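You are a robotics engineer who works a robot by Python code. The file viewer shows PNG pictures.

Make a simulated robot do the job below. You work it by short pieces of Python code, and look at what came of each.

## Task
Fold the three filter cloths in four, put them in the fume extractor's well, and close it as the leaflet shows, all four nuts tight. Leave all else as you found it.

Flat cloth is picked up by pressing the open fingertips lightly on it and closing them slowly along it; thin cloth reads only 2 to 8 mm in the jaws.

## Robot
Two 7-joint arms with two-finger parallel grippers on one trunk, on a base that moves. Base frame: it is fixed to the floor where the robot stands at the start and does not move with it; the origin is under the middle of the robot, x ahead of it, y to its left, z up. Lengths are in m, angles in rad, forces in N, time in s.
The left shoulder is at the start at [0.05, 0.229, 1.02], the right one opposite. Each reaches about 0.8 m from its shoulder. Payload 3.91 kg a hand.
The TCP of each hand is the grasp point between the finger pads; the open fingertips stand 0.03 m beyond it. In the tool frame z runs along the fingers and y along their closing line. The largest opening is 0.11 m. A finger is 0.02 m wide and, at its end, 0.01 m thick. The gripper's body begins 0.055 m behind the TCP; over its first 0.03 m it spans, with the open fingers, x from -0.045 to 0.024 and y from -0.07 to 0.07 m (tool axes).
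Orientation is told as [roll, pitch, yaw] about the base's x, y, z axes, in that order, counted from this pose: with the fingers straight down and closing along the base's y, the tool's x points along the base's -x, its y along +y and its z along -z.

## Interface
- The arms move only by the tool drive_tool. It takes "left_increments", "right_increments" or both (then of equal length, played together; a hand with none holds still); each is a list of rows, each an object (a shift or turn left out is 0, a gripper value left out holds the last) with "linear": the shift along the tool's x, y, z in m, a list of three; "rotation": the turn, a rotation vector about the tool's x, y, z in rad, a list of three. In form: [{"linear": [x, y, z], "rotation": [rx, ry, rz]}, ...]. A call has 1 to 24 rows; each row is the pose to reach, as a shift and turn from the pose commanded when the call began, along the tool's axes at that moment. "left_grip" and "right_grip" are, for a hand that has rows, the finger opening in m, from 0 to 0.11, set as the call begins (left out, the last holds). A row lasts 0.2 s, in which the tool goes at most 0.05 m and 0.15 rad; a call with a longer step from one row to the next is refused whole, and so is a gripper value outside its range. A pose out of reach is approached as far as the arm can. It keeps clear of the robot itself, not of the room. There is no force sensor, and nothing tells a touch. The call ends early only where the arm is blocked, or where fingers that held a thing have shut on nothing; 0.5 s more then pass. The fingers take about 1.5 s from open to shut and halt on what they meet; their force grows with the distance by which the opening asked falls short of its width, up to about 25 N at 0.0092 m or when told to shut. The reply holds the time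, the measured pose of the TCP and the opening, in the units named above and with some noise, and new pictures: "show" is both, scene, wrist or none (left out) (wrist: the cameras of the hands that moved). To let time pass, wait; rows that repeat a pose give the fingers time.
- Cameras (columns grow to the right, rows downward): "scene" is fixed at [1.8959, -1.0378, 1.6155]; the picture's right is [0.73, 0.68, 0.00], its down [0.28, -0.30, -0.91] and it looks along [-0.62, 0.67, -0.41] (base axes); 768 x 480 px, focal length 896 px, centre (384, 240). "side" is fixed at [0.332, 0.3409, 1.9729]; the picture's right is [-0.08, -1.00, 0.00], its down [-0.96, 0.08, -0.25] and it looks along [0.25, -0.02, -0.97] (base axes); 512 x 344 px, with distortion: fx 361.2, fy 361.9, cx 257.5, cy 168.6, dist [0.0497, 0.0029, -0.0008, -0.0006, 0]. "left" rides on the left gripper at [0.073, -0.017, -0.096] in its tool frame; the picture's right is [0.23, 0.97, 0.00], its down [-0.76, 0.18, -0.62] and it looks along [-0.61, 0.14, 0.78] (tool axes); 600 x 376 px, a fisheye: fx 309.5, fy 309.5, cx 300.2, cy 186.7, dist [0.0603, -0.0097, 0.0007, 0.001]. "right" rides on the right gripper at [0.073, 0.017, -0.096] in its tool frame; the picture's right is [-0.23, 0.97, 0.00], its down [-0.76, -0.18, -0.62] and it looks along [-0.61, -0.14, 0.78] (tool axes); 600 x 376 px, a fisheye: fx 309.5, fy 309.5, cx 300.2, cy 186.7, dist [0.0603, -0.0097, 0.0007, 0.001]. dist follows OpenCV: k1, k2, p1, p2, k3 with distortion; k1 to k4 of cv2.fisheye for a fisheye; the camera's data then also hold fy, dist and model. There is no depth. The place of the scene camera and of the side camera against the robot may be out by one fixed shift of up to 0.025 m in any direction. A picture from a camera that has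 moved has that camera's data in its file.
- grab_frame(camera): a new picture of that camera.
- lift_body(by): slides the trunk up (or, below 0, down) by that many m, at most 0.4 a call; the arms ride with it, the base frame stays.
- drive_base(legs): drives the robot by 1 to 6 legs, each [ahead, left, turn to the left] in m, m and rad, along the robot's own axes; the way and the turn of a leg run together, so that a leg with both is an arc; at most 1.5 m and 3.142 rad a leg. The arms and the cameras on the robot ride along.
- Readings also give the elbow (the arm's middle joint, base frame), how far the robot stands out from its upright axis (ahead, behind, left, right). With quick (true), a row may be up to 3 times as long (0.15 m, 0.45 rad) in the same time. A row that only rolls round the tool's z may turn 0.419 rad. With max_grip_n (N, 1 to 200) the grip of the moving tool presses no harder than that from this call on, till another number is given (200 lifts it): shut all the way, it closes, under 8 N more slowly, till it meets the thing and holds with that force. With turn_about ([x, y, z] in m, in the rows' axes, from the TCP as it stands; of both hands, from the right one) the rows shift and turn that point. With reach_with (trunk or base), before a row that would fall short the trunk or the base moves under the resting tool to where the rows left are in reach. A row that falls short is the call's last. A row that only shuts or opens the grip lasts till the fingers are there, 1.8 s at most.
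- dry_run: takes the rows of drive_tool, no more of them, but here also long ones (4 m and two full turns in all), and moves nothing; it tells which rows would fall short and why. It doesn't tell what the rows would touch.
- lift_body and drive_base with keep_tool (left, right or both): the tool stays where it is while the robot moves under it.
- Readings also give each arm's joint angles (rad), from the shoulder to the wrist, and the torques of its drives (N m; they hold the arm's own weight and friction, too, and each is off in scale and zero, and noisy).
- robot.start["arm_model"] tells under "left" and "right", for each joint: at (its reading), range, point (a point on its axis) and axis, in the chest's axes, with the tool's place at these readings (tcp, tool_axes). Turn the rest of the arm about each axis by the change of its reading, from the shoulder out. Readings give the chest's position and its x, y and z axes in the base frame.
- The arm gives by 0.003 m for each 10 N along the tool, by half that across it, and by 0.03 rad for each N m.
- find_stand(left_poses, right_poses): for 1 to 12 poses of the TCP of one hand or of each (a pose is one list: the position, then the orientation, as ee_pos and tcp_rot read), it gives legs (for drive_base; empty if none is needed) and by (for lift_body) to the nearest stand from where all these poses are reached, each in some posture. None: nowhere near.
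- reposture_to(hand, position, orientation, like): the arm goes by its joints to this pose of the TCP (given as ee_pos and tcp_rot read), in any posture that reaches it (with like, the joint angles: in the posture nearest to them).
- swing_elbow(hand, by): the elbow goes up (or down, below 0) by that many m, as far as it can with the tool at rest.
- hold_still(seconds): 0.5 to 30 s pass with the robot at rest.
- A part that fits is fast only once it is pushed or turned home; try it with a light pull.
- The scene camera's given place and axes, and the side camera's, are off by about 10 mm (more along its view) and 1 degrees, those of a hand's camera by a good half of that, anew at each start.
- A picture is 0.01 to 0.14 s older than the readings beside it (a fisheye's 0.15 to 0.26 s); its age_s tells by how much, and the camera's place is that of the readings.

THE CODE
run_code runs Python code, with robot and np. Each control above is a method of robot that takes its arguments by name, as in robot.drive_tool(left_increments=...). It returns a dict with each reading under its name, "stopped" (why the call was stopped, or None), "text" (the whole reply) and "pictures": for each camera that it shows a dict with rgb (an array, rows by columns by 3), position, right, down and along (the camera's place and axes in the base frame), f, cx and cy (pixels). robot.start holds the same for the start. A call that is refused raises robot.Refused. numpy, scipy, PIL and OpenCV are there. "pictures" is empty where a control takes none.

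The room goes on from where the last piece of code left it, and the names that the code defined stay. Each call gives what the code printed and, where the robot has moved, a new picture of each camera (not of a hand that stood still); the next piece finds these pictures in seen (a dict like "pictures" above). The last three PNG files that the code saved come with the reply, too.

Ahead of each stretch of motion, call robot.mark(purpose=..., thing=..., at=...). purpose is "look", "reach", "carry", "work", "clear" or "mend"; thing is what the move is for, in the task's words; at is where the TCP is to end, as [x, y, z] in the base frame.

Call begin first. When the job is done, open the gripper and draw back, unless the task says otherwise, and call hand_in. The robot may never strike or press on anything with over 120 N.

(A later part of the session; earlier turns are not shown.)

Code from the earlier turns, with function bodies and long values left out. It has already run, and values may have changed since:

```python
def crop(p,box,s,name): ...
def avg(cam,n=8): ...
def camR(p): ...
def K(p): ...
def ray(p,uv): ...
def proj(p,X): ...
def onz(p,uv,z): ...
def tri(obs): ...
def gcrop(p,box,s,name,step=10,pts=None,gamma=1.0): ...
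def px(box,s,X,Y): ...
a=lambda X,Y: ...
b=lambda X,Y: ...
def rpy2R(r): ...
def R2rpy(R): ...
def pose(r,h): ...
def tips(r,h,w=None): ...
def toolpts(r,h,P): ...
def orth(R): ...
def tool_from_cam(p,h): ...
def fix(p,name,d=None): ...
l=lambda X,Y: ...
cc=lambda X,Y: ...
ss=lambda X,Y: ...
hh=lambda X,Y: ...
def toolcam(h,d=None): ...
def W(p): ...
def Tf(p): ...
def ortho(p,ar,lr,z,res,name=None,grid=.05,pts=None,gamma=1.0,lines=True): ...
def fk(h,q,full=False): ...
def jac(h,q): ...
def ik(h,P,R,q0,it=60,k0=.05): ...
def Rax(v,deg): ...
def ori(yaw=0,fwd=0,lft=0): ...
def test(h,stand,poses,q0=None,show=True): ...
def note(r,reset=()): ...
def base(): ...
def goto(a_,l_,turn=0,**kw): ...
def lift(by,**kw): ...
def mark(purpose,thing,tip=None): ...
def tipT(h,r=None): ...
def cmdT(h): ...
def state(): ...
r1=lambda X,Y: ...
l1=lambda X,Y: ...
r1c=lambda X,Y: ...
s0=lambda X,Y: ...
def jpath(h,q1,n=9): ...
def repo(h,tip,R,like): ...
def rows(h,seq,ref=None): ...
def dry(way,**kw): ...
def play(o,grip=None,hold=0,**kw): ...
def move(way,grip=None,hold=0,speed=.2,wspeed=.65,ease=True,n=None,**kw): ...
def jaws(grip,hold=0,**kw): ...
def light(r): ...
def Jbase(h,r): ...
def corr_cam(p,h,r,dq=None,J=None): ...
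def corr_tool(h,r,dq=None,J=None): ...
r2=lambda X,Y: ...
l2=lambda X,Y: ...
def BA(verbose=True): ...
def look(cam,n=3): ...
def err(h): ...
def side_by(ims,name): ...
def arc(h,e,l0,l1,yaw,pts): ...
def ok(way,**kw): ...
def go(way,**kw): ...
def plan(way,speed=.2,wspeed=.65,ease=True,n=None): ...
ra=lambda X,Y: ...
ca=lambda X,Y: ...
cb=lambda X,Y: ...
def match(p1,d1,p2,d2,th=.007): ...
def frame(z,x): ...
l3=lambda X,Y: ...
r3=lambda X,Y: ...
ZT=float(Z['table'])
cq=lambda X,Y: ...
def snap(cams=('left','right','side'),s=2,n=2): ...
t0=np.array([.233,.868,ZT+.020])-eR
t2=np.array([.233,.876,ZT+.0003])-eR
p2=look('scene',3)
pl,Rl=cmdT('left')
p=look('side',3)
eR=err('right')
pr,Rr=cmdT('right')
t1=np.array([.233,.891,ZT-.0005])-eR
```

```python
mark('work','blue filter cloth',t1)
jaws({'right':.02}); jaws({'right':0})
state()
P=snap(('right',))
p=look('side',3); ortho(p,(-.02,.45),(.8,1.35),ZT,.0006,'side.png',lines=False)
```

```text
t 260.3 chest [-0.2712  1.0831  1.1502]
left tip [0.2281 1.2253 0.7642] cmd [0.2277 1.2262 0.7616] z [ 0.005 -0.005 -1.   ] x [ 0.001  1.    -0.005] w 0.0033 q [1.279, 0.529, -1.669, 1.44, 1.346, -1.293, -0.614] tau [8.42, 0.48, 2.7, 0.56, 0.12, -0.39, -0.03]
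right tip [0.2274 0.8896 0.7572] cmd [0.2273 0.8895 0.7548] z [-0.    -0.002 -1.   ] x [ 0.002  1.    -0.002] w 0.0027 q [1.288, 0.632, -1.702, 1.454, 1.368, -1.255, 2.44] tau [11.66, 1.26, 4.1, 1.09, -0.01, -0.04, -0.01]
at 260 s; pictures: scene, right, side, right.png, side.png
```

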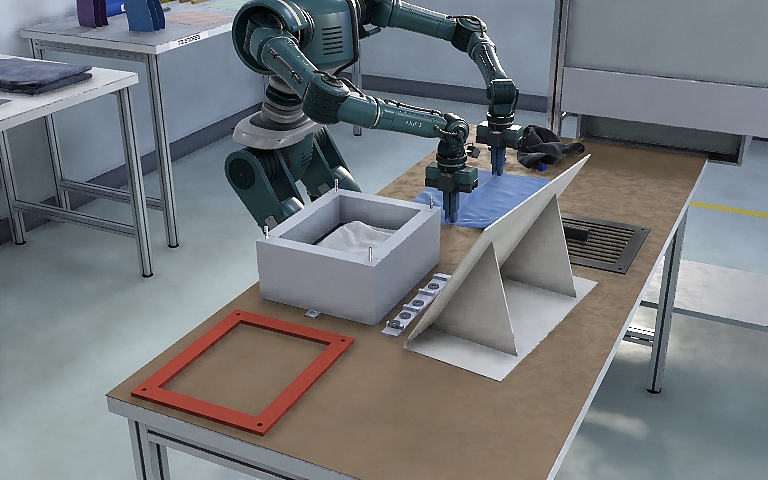

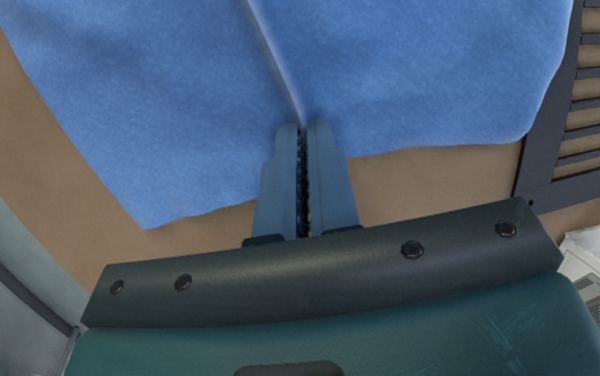

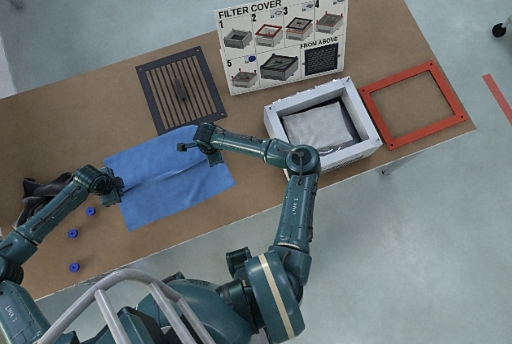

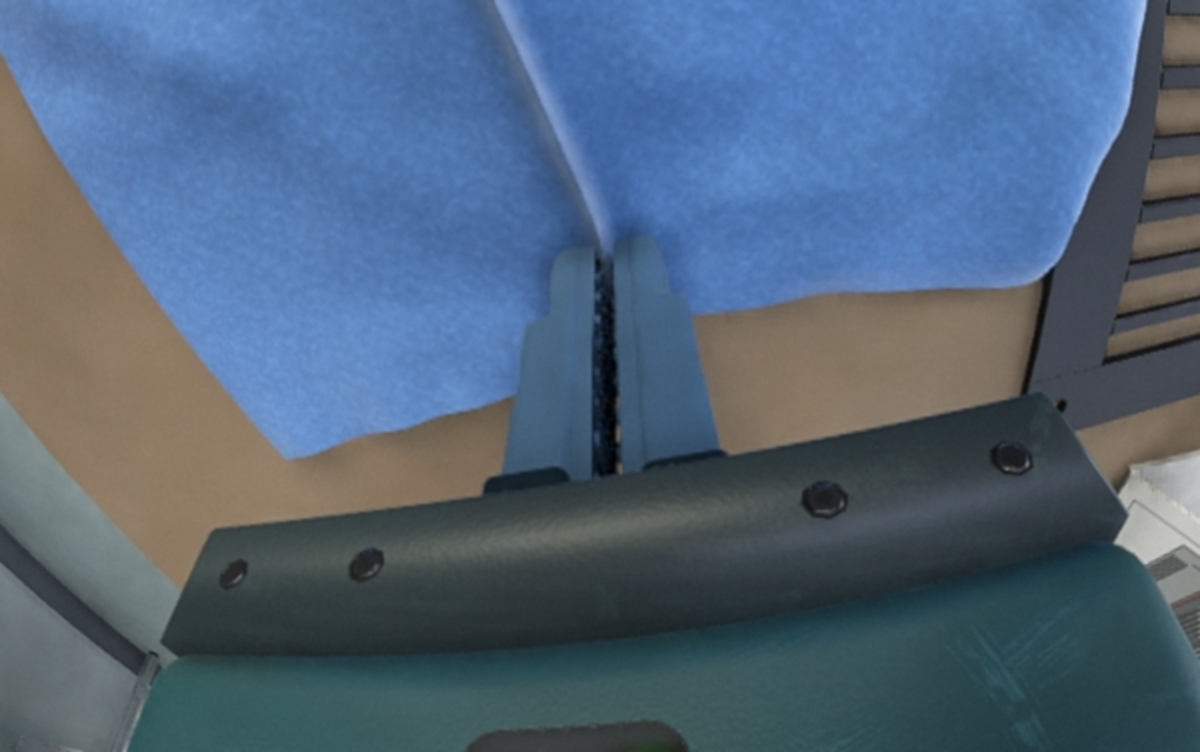

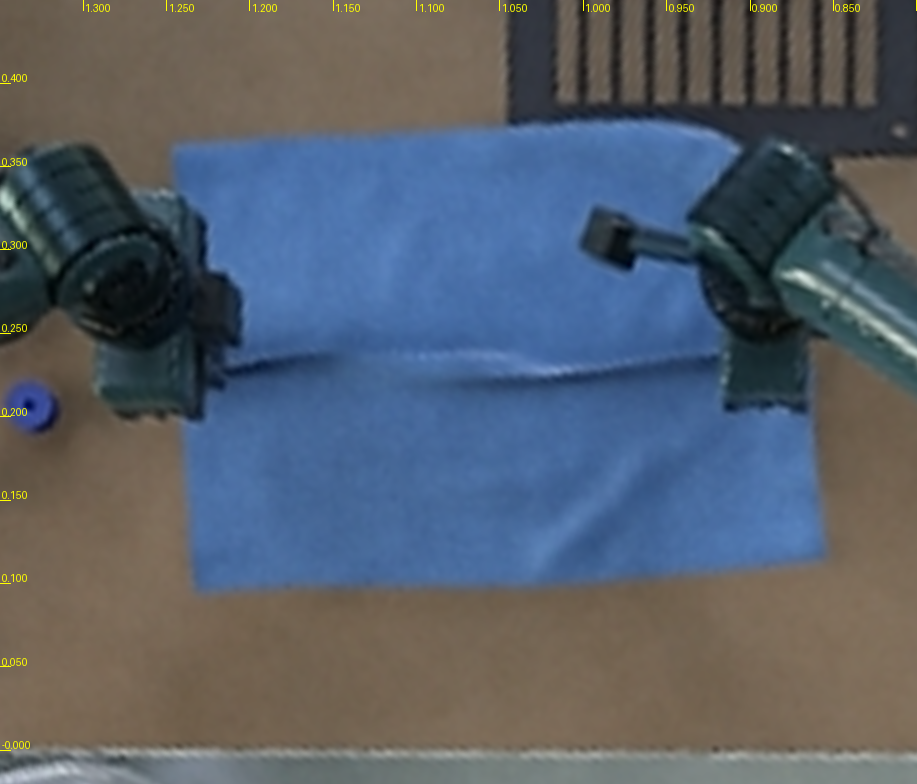

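```python
pr,Rr=cmdT('right'); pl,Rl=cmdT('left')
mark('work','blue filter cloth',[.232,1.226,.93])
go({'left':[([.229,1.226,.80],Rl),([.232,1.226,.93],Rl)],'right':[([.227,.886,.794],Rr),([.226,.883,.924],Rr)]},speed=.12)
state()
P=snap(('left','right'))
p2=look('scene',2); gcrop(p2,(390,60,570,240),5,'scene.png',20)
```

```text
t 262.6 chest [-0.2708  1.0831  1.1521]
left tip [0.2316 1.2246 0.9308] cmd [0.232 1.226 0.93 ] z [-0.002 -0.003 -1.   ] x [ 0.     1.    -0.003] w 0.003 q [1.541, 0.581, -1.532, 1.569, 1.548, -1.59, -0.583] tau [10.83, 1.35, 4.29, -0.12, -0.28, -0.65, -0.08]
right tip [0.2259 0.883  0.9255] cmd [0.226 0.883 0.924] z [ 0.     0.002 -1.   ] x [0.002 1.    0.002] w 0.0027 q [1.567, 0.731, -1.587, 1.628, 1.569, -1.552, 2.468] tau [13.45, 0.89, 5.58, -0.53, -0.32, -0.4, -0.04]
at 263 s; pictures: scene, right, left, side, left.png, right.png, scene.png
```

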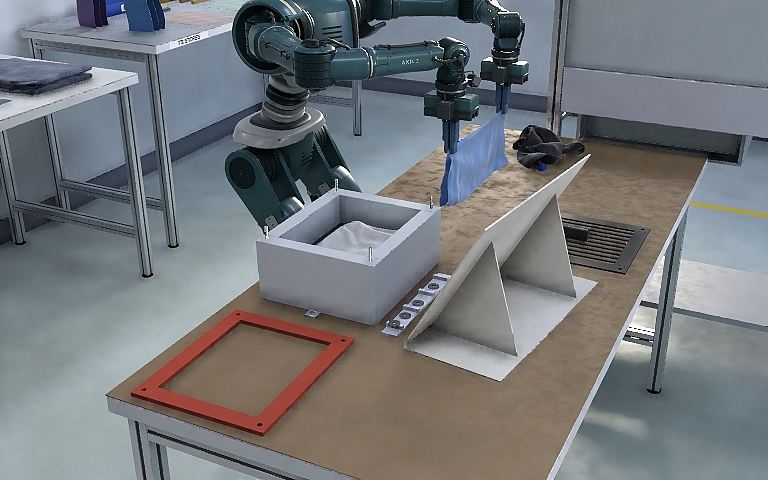

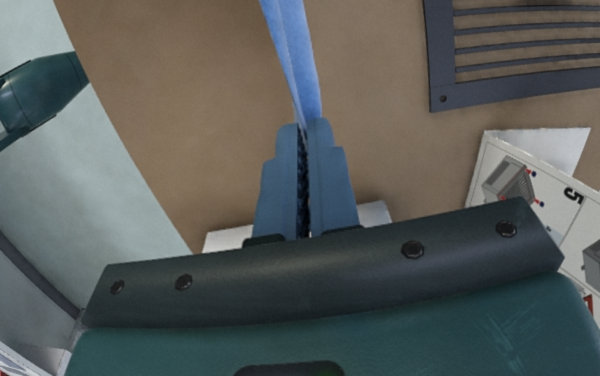

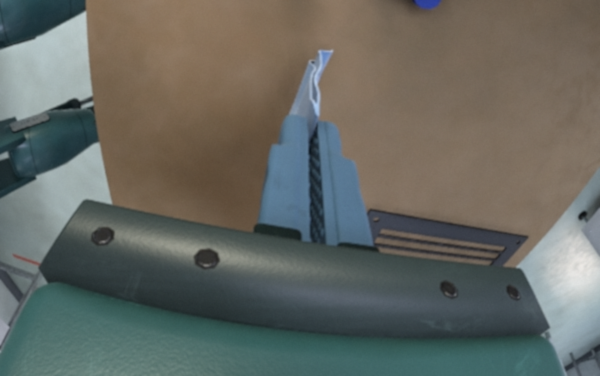

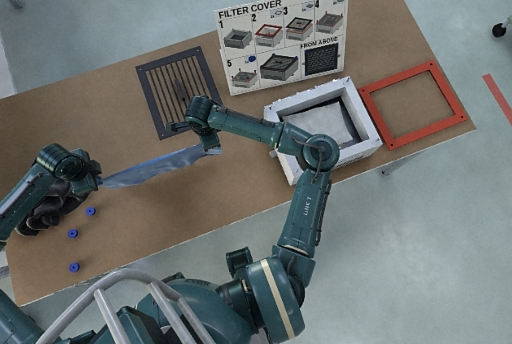

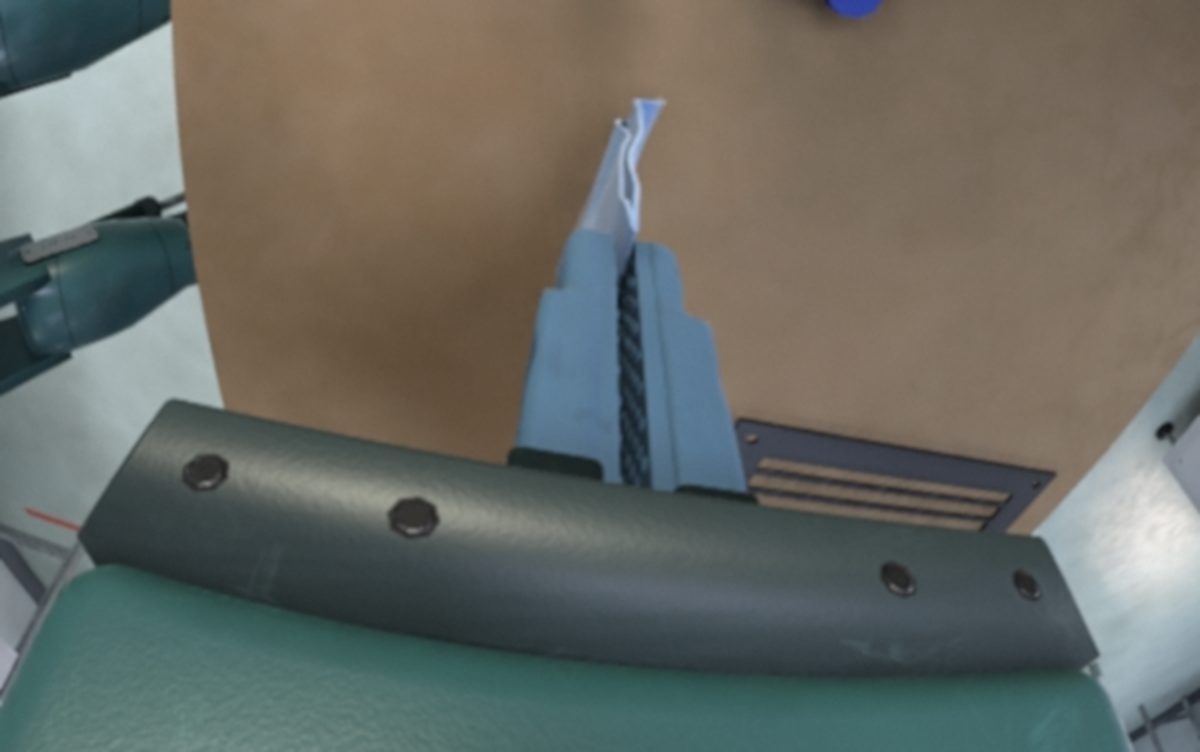

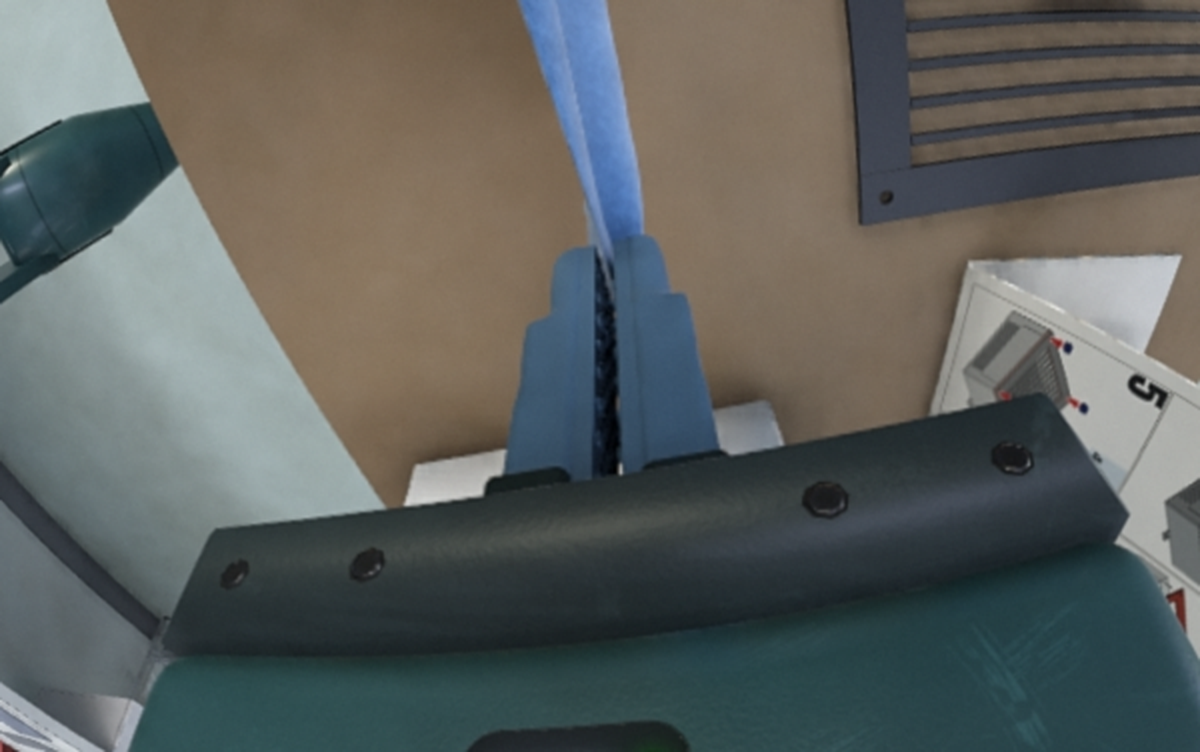

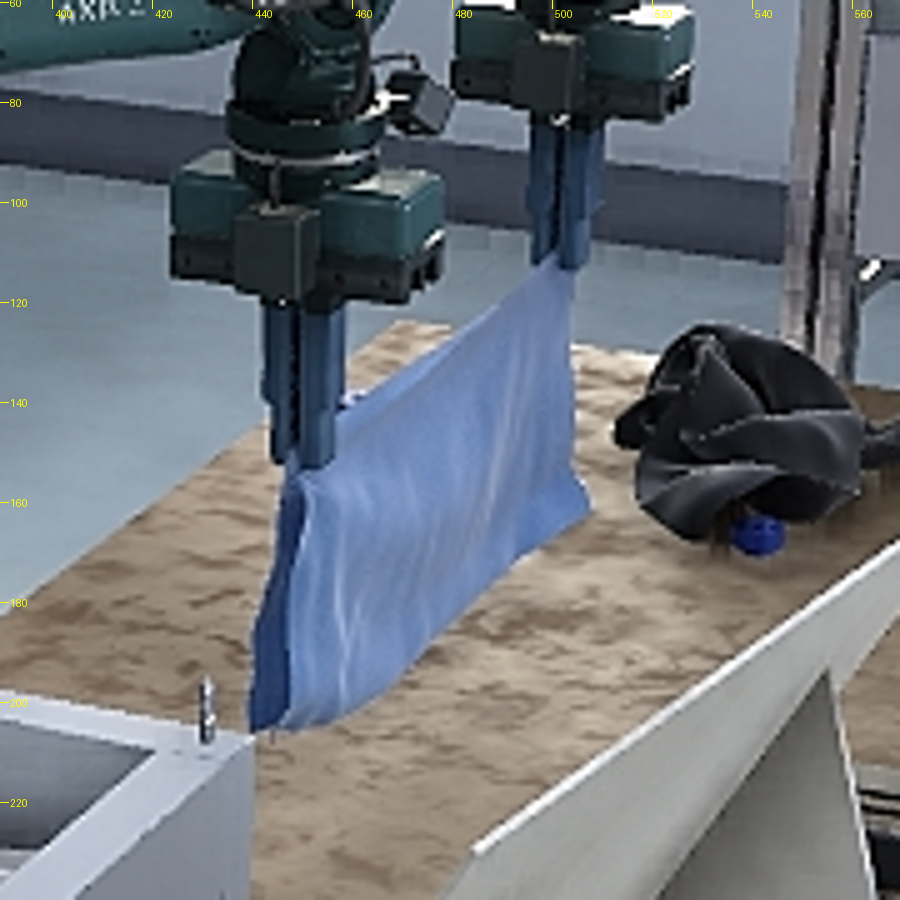

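```python
eL,eR=err('left'),err('right')
path=[(.272,.905,0),(.245,.876,4),(.18,.822,14),(.125,.783,22),(.105,.770,24)]
way={'left':[(np.array([a_,1.2235,z_])-eL,ori(-90,t_)) for a_,z_,t_ in path],'right':[(np.array([a_,0.8855,z_])-eR,ori(-90,t_)) for a_,z_,t_ in path]}
print(robot.start['arm_model']['right']['range'])
print(ok(way))
```

```text
[[-1.15192, 2.96706], [-0.40143, 2.56563], [-2.56563, 2.56563], [0.03491, 2.51327], [-2.86234, 2.86234], [-2.00713, 2.00713], [-3.00197, 3.00197]]
True
at 263 s; pictures: scene, side
```

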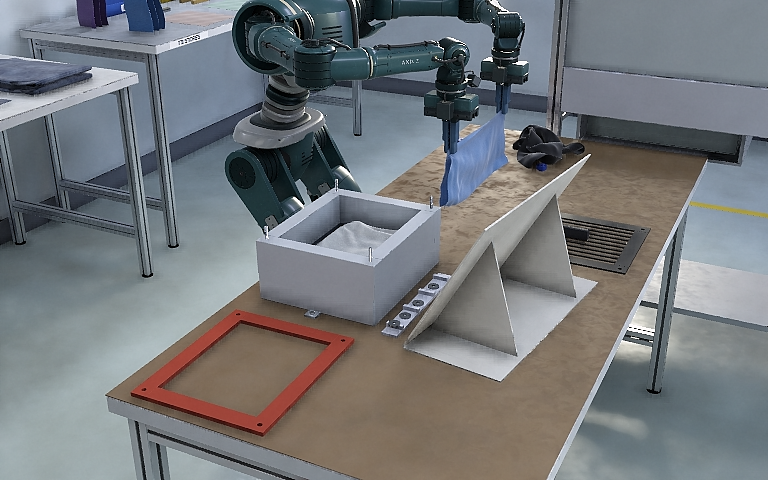

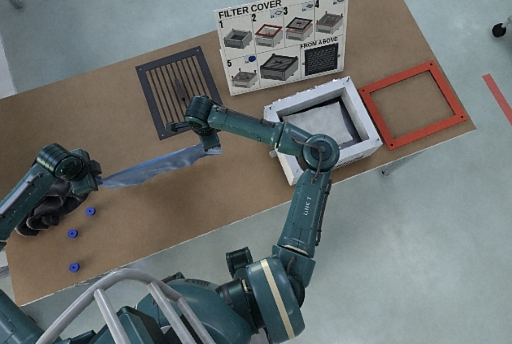

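```python
mark('work','blue filter cloth',[.105,1.2235,.77])
go(way,speed=.1)
state()
P=snap(('left','right'))
p=look('side',3); ortho(p,(-.02,.35),(.8,1.35),ZT,.0006,'side.png',lines=False)
```

```text
t 266.7 chest [-0.2706  1.083   1.1497]
left tip [0.1058 1.224  0.7719] cmd [0.1061 1.2251 0.7721] z [ 0.407 -0.004 -0.913] x [ 0.001  1.    -0.004] w 0.003 q [1.189, 0.768, -1.854, 2.218, 0.574, -1.34, 0.098] tau [6.95, 1.47, 3.23, 1.17, -0.19, -0.69, -0.06]
right tip [0.101  0.8833 0.7652] cmd [0.101  0.8838 0.7654] z [ 0.409  0.004 -0.913] x [-0.005  1.     0.002] w 0.0027 q [0.939, 0.998, -1.613, 2.257, 0.506, -1.281, 3.005] tau [8.35, 3.58, 4.03, 3.14, -0.42, -0.38, 0.02]
at 267 s; pictures: scene, right, left, side, left.png, right.png, side.png
```

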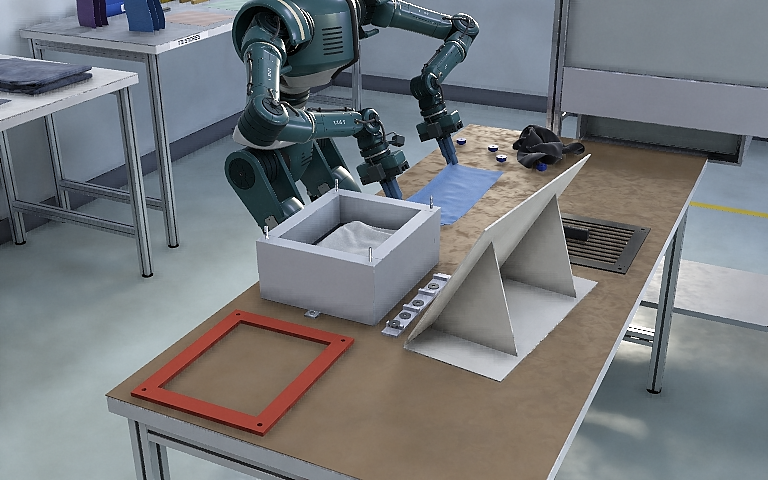

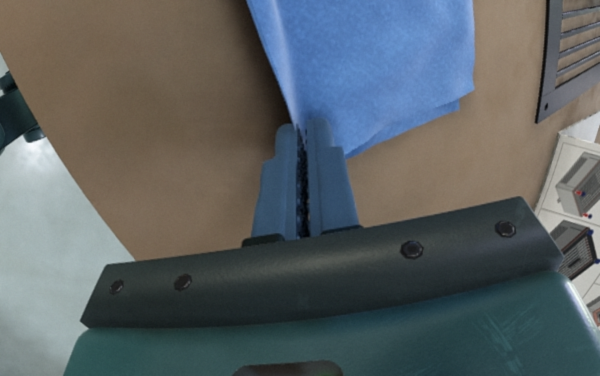

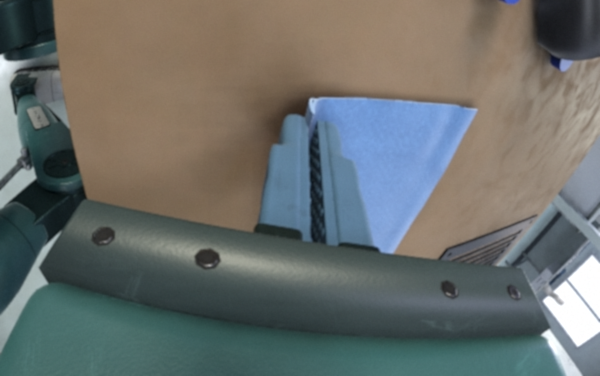

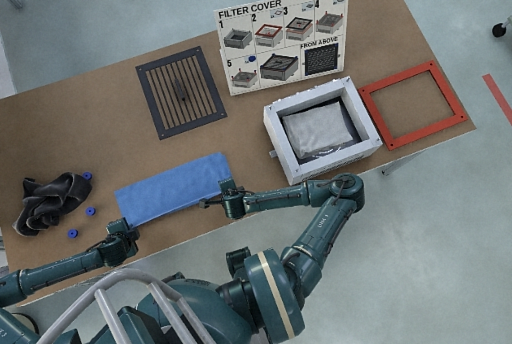

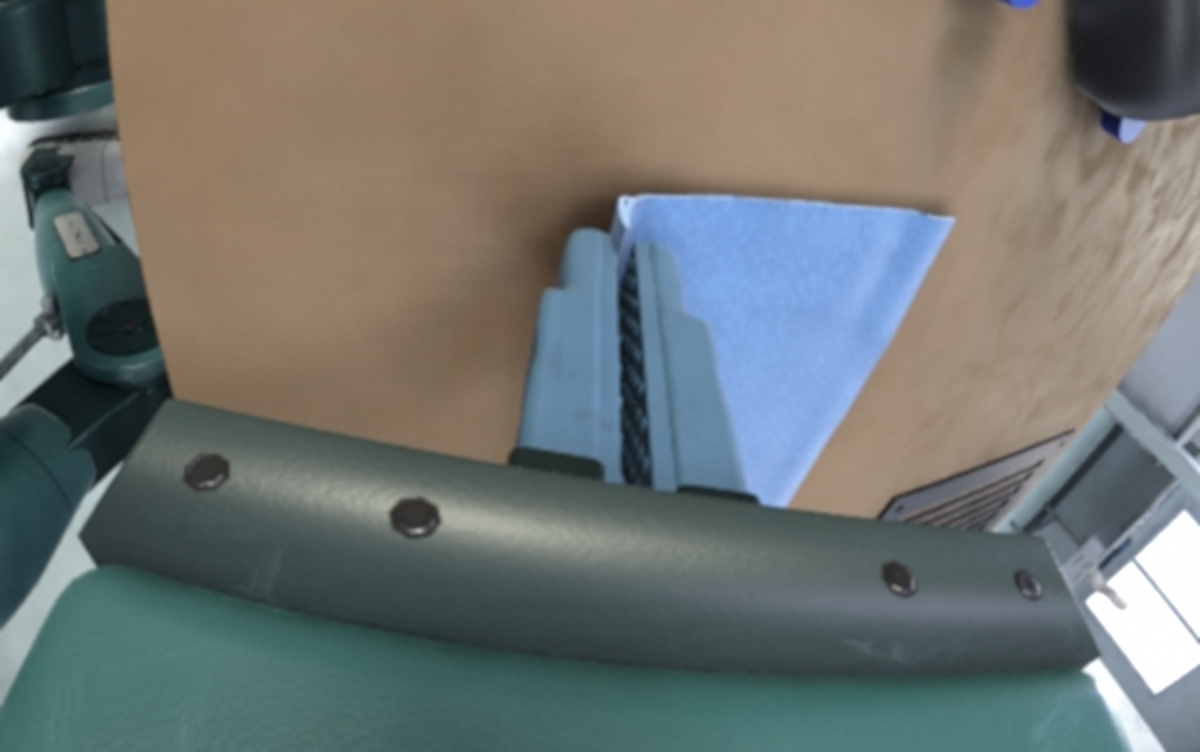

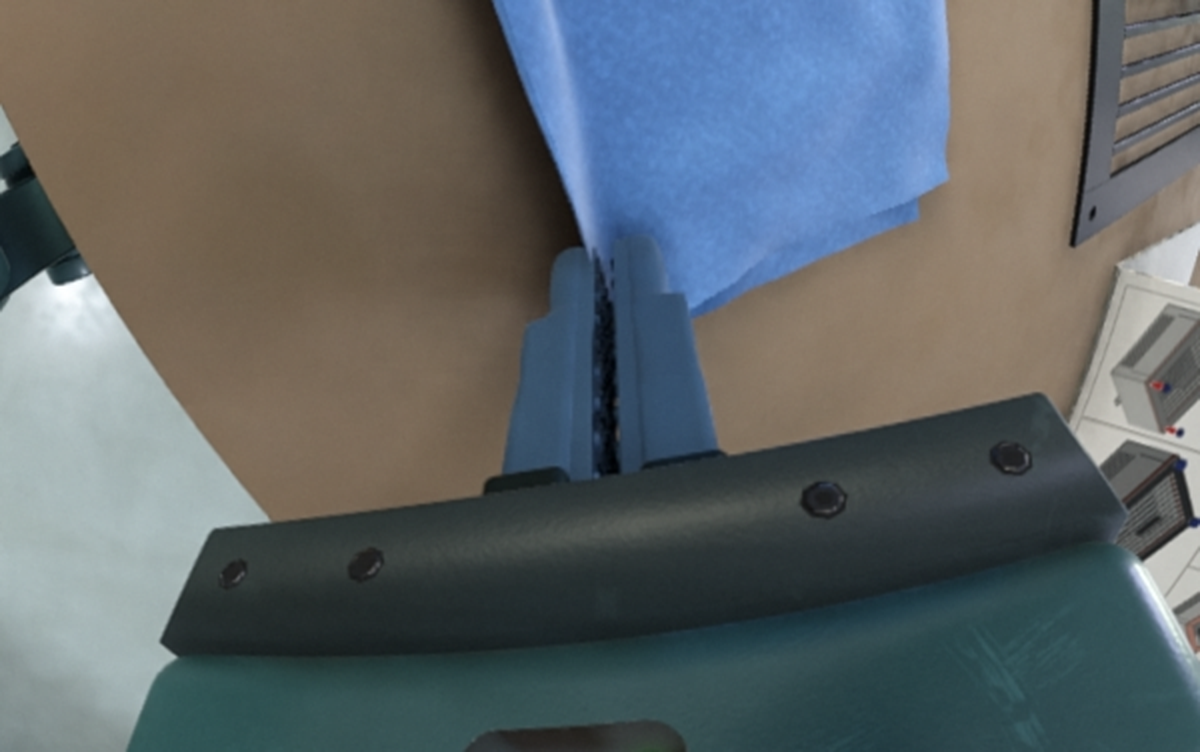

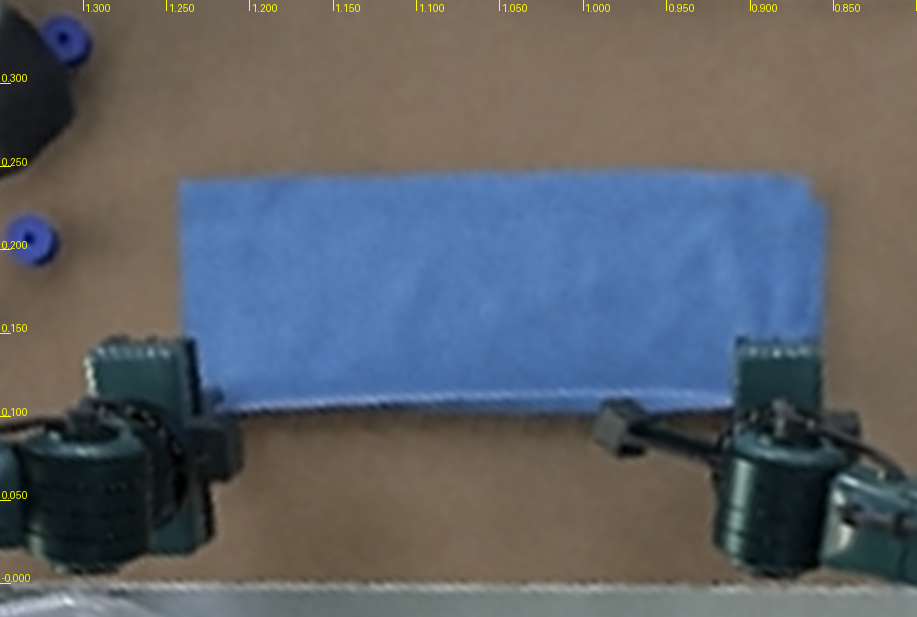

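```python
pr,Rr=cmdT('right'); pl,Rl=cmdT('left')
mark('clear','blue filter cloth',pl+[-.02,0,.08])
jaws({'left':.025,'right':.025})
way={'left':[(pl+[-.026,0,.002],ori(-90,20)),(pl+[-.03,0,.03],ori(-92,14)),([.13,1.22,.87],ori(-125,0))],
     'right':[(pr+[-.026,0,.002],ori(-84,20)),(pr+[-.03,0,.03],ori(-76,14)),([.07,.90,.86],ori(-45,10))]}
go(way,speed=[.06,.12,.18])
state()
P=snap(('left','right'))
p=look('side',3); ortho(p,(-.02,.35),(.8,1.35),ZT,.0006,'side.png',lines=False)
```

```text
t 270.0 chest [-0.2706  1.0828  1.1517]
left tip [0.1301 1.2195 0.8701] cmd [0.13 1.22 0.87] z [-0.001  0.003 -1.   ] x [0.572 0.82  0.002] w 0.0249 q [1.497, 0.71, -1.689, 1.981, 1.452, -1.445, -0.894] tau [9.16, -0.39, 4.48, 0.27, 0.07, -0.16, -0.06]
right tip [0.0693 0.8989 0.8596] cmd [0.07 0.9  0.86] z [ 0.174 -0.001 -0.985] x [-0.696  0.707 -0.124] w 0.0246 q [1.22, 0.977, -1.506, 2.368, 1.1, -1.52, 2.176] tau [9.38, 1.76, 5.08, 2.29, -0.09, -0.05, -0.03]
at 270 s; pictures: scene, right, left, side, left.png, right.png, side.png
```

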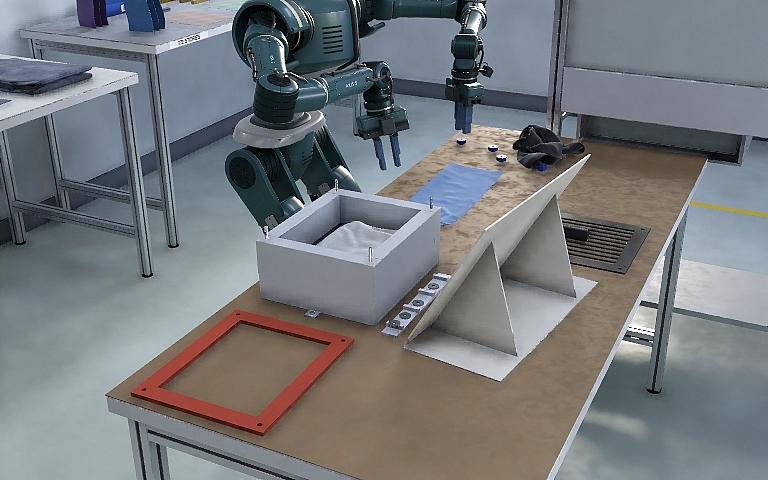

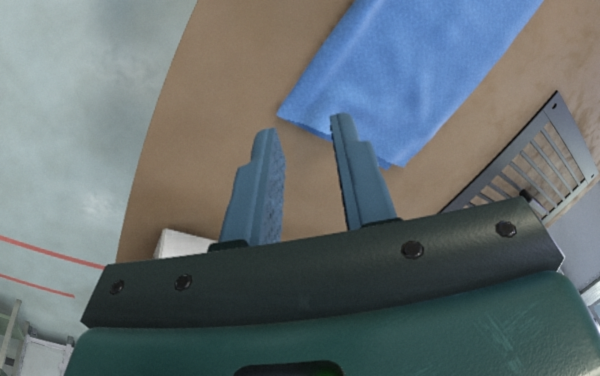

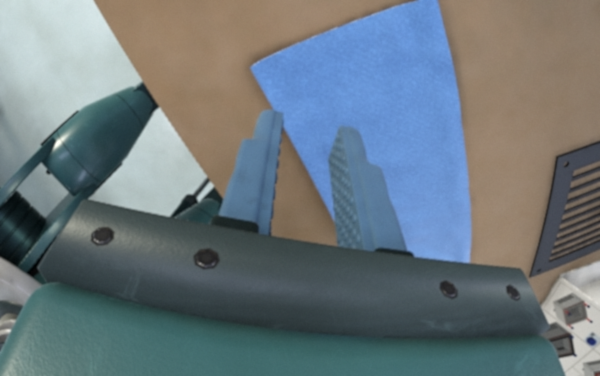

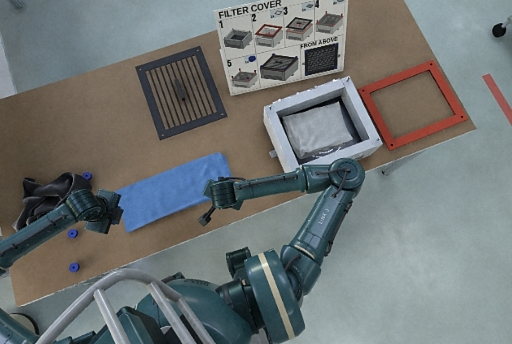

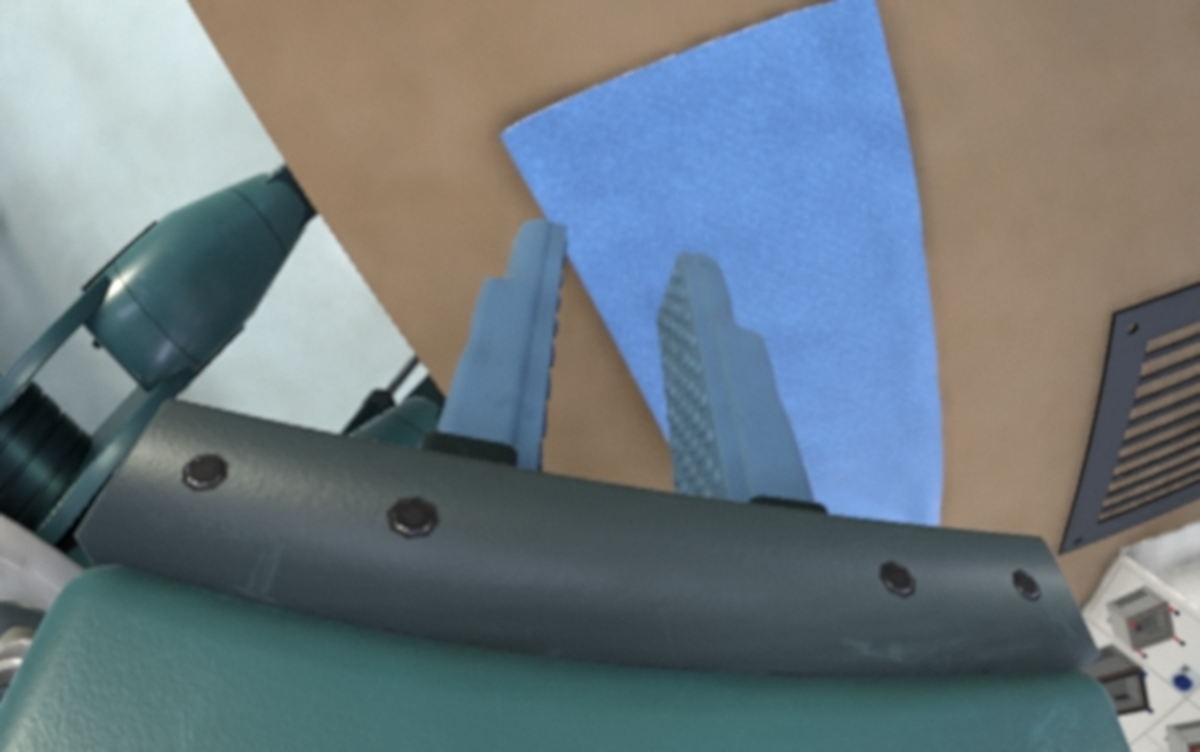

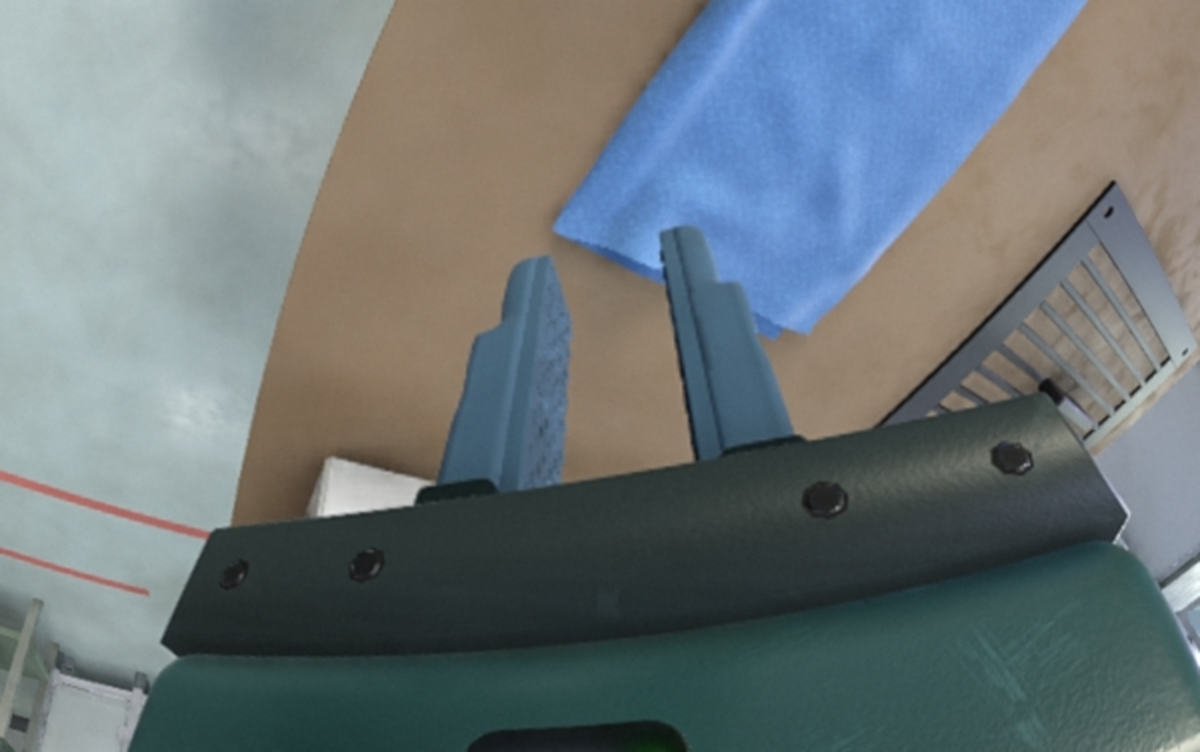

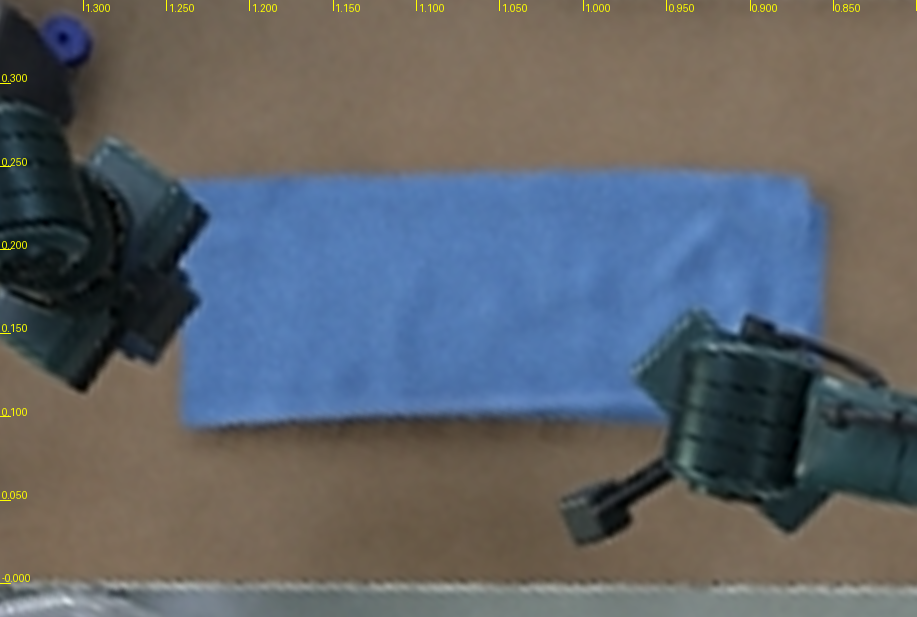

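```python
mark('reach','blue filter cloth',[.125,1.049,.78])
way={'left':[([.24,1.14,.85],ori(-160,-8)),([.265,1.050,.80],ori(-180,-12))],
     'right':[([.09,.98,.83],ori(-18,8)),([.122,1.047,.782],ori(0,8))]}
go(way,grip={'left':.04,'right':.04},speed=.16)
state(); print(err('left'),err('right'))
P=snap(('left','right'))
ortho(P['left'],(.12,.32),(.85,1.25),ZT+.002,.0004,'o.png',grid=.02,lines=False)
```

```text
t 273.1 chest [-0.2707  1.0831  1.1494]
left tip [0.2662 1.0505 0.8002] cmd [0.265 1.05  0.8  ] z [-0.205  0.003 -0.979] x [ 0.979 -0.    -0.205] w 0.0399 q [1.333, -0.267, -1.616, 0.358, 1.592, -1.531, -2.513] tau [11.89, -3.07, 1.82, 0.15, 0.04, -0.28, -0.06]
right tip [0.1212 1.046  0.7817] cmd [0.122 1.047 0.782] z [ 0.14  0.   -0.99] x [-0.99  -0.001 -0.14 ] w 0.0396 q [1.218, 0.398, -1.677, 1.866, 1.045, -1.431, 1.525] tau [12.11, 0.12, 5.7, 2.6, -0.1, 0.01, -0.01]
[-0.0015 -0.0017 -0.002 ] [0.0043 0.0025 0.0036]
at 273 s; pictures: scene, right, left, side, left.png, right.png, o.png
```

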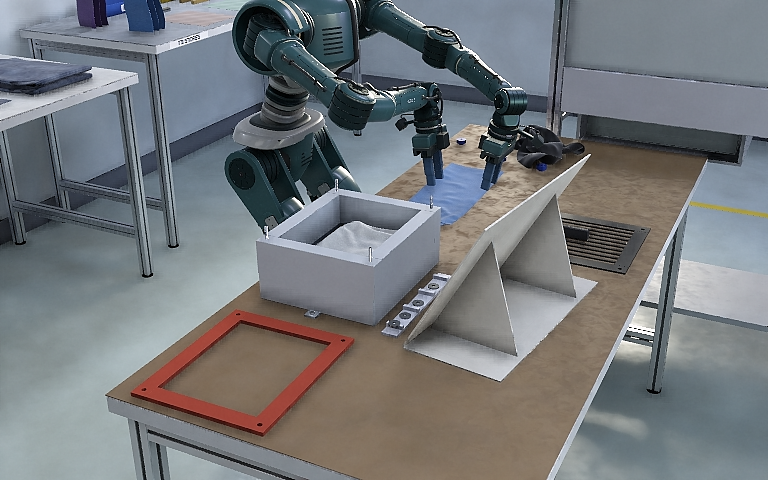

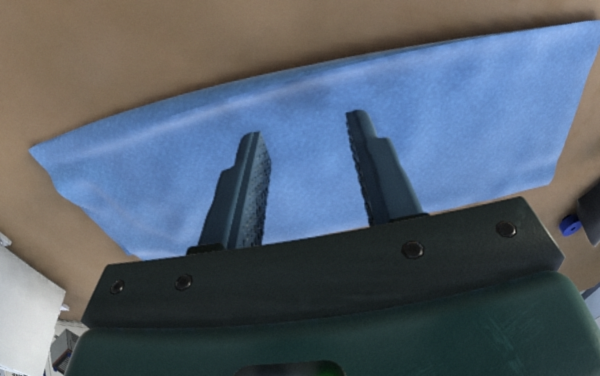

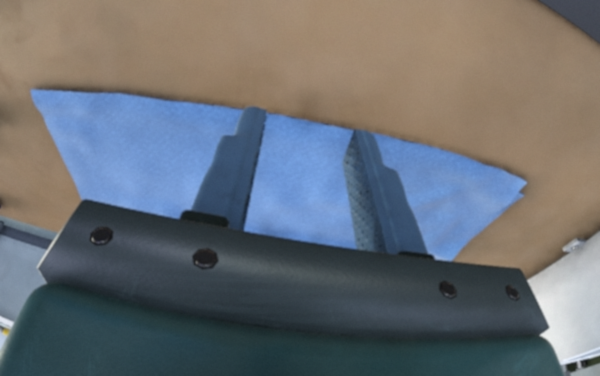

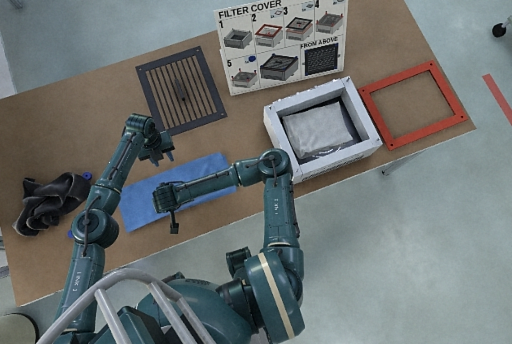

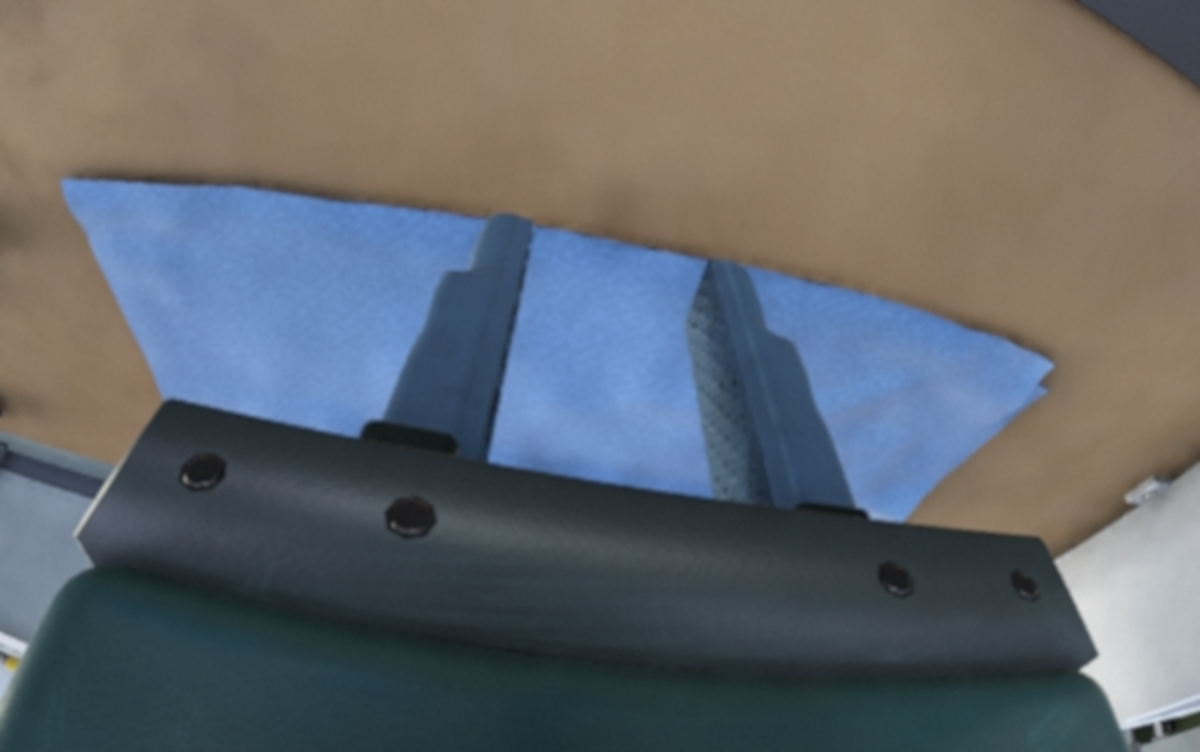

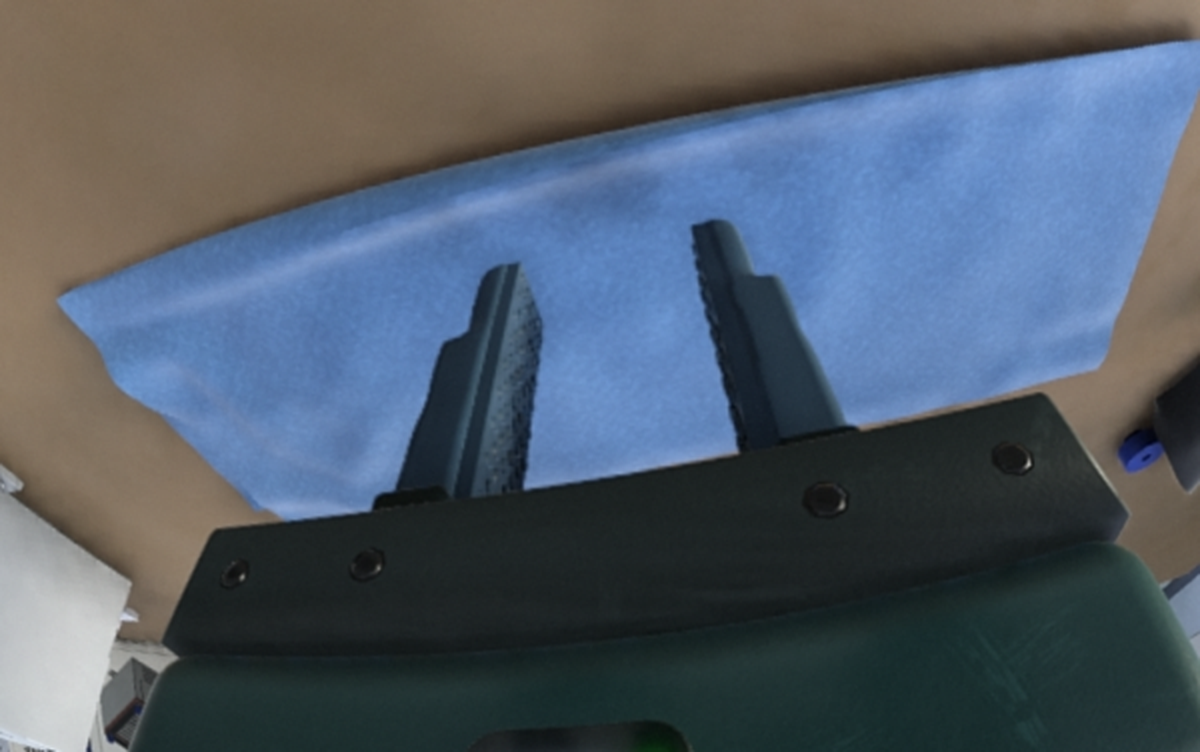

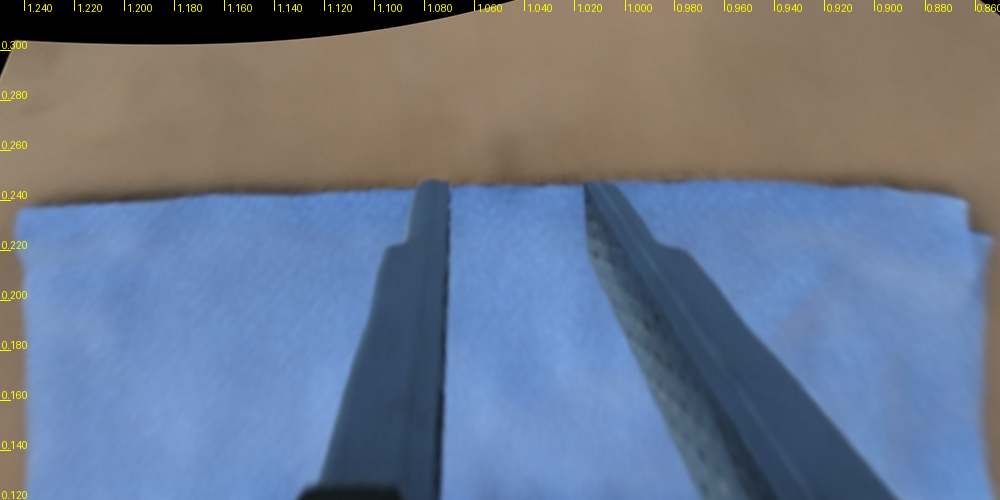

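```python
eR=err('right')
t1=np.array([.128,1.049,ZT+.0032])-eR; t2=t1+[-.02,0,0]
mark('work','blue filter cloth',t2)
go({'right':[(t1,ori(0,8))]},speed=.04); state()
go({'right':[(t2,ori(0,8))]},speed=.03); state()
P=snap(('left','right'))
ortho(P['left'],(.12,.32),(.85,1.25),ZT+.002,.0004,'o.png',grid=.02,lines=False)
```

```text
t 274.3 chest [-0.2708  1.0832  1.1495]
left tip [0.2658 1.0501 0.8003] cmd [0.265 1.05  0.8  ] z [-0.205  0.003 -0.979] x [ 0.979 -0.    -0.205] w 0.0399 q [1.333, -0.269, -1.616, 0.358, 1.592, -1.531, -2.513] tau [11.86, -2.73, 1.43, 0.32, 0.07, -0.19, -0.05]
right tip [0.123  1.0457 0.7596] cmd [0.1237 1.0465 0.7593] z [ 0.14  0.   -0.99] x [-0.99  -0.001 -0.14 ] w 0.0396 q [1.18, 0.389, -1.696, 1.82, 1.005, -1.395, 1.51] tau [10.87, -0.72, 4.74, 1.97, -0.24, 0.22, -0.04]
t 275.6 chest [-0.2706  1.0832  1.1495]
left tip [0.2659 1.0502 0.8002] cmd [0.265 1.05  0.8  ] z [-0.205  0.003 -0.979] x [ 0.979 -0.    -0.205] w 0.0399 q [1.333, -0.269, -1.616, 0.358, 1.592, -1.531, -2.513] tau [12.19, -2.13, 1.5, 0.2, 0.03, -0.19, -0.06]
right tip [0.1042 1.0457 0.7602] cmd [0.1037 1.0465 0.7593] z [ 0.143  0.    -0.99 ] x [-0.99  -0.001 -0.143] w 0.0396 q [1.166, 0.4, -1.707, 1.887, 0.974, -1.419, 1.566] tau [9.77, -0.83, 4.23, 3.27, 0.36, -0.04, 0.06]
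at 276 s; pictures: scene, right, side, left.png, right.png, o.png
```

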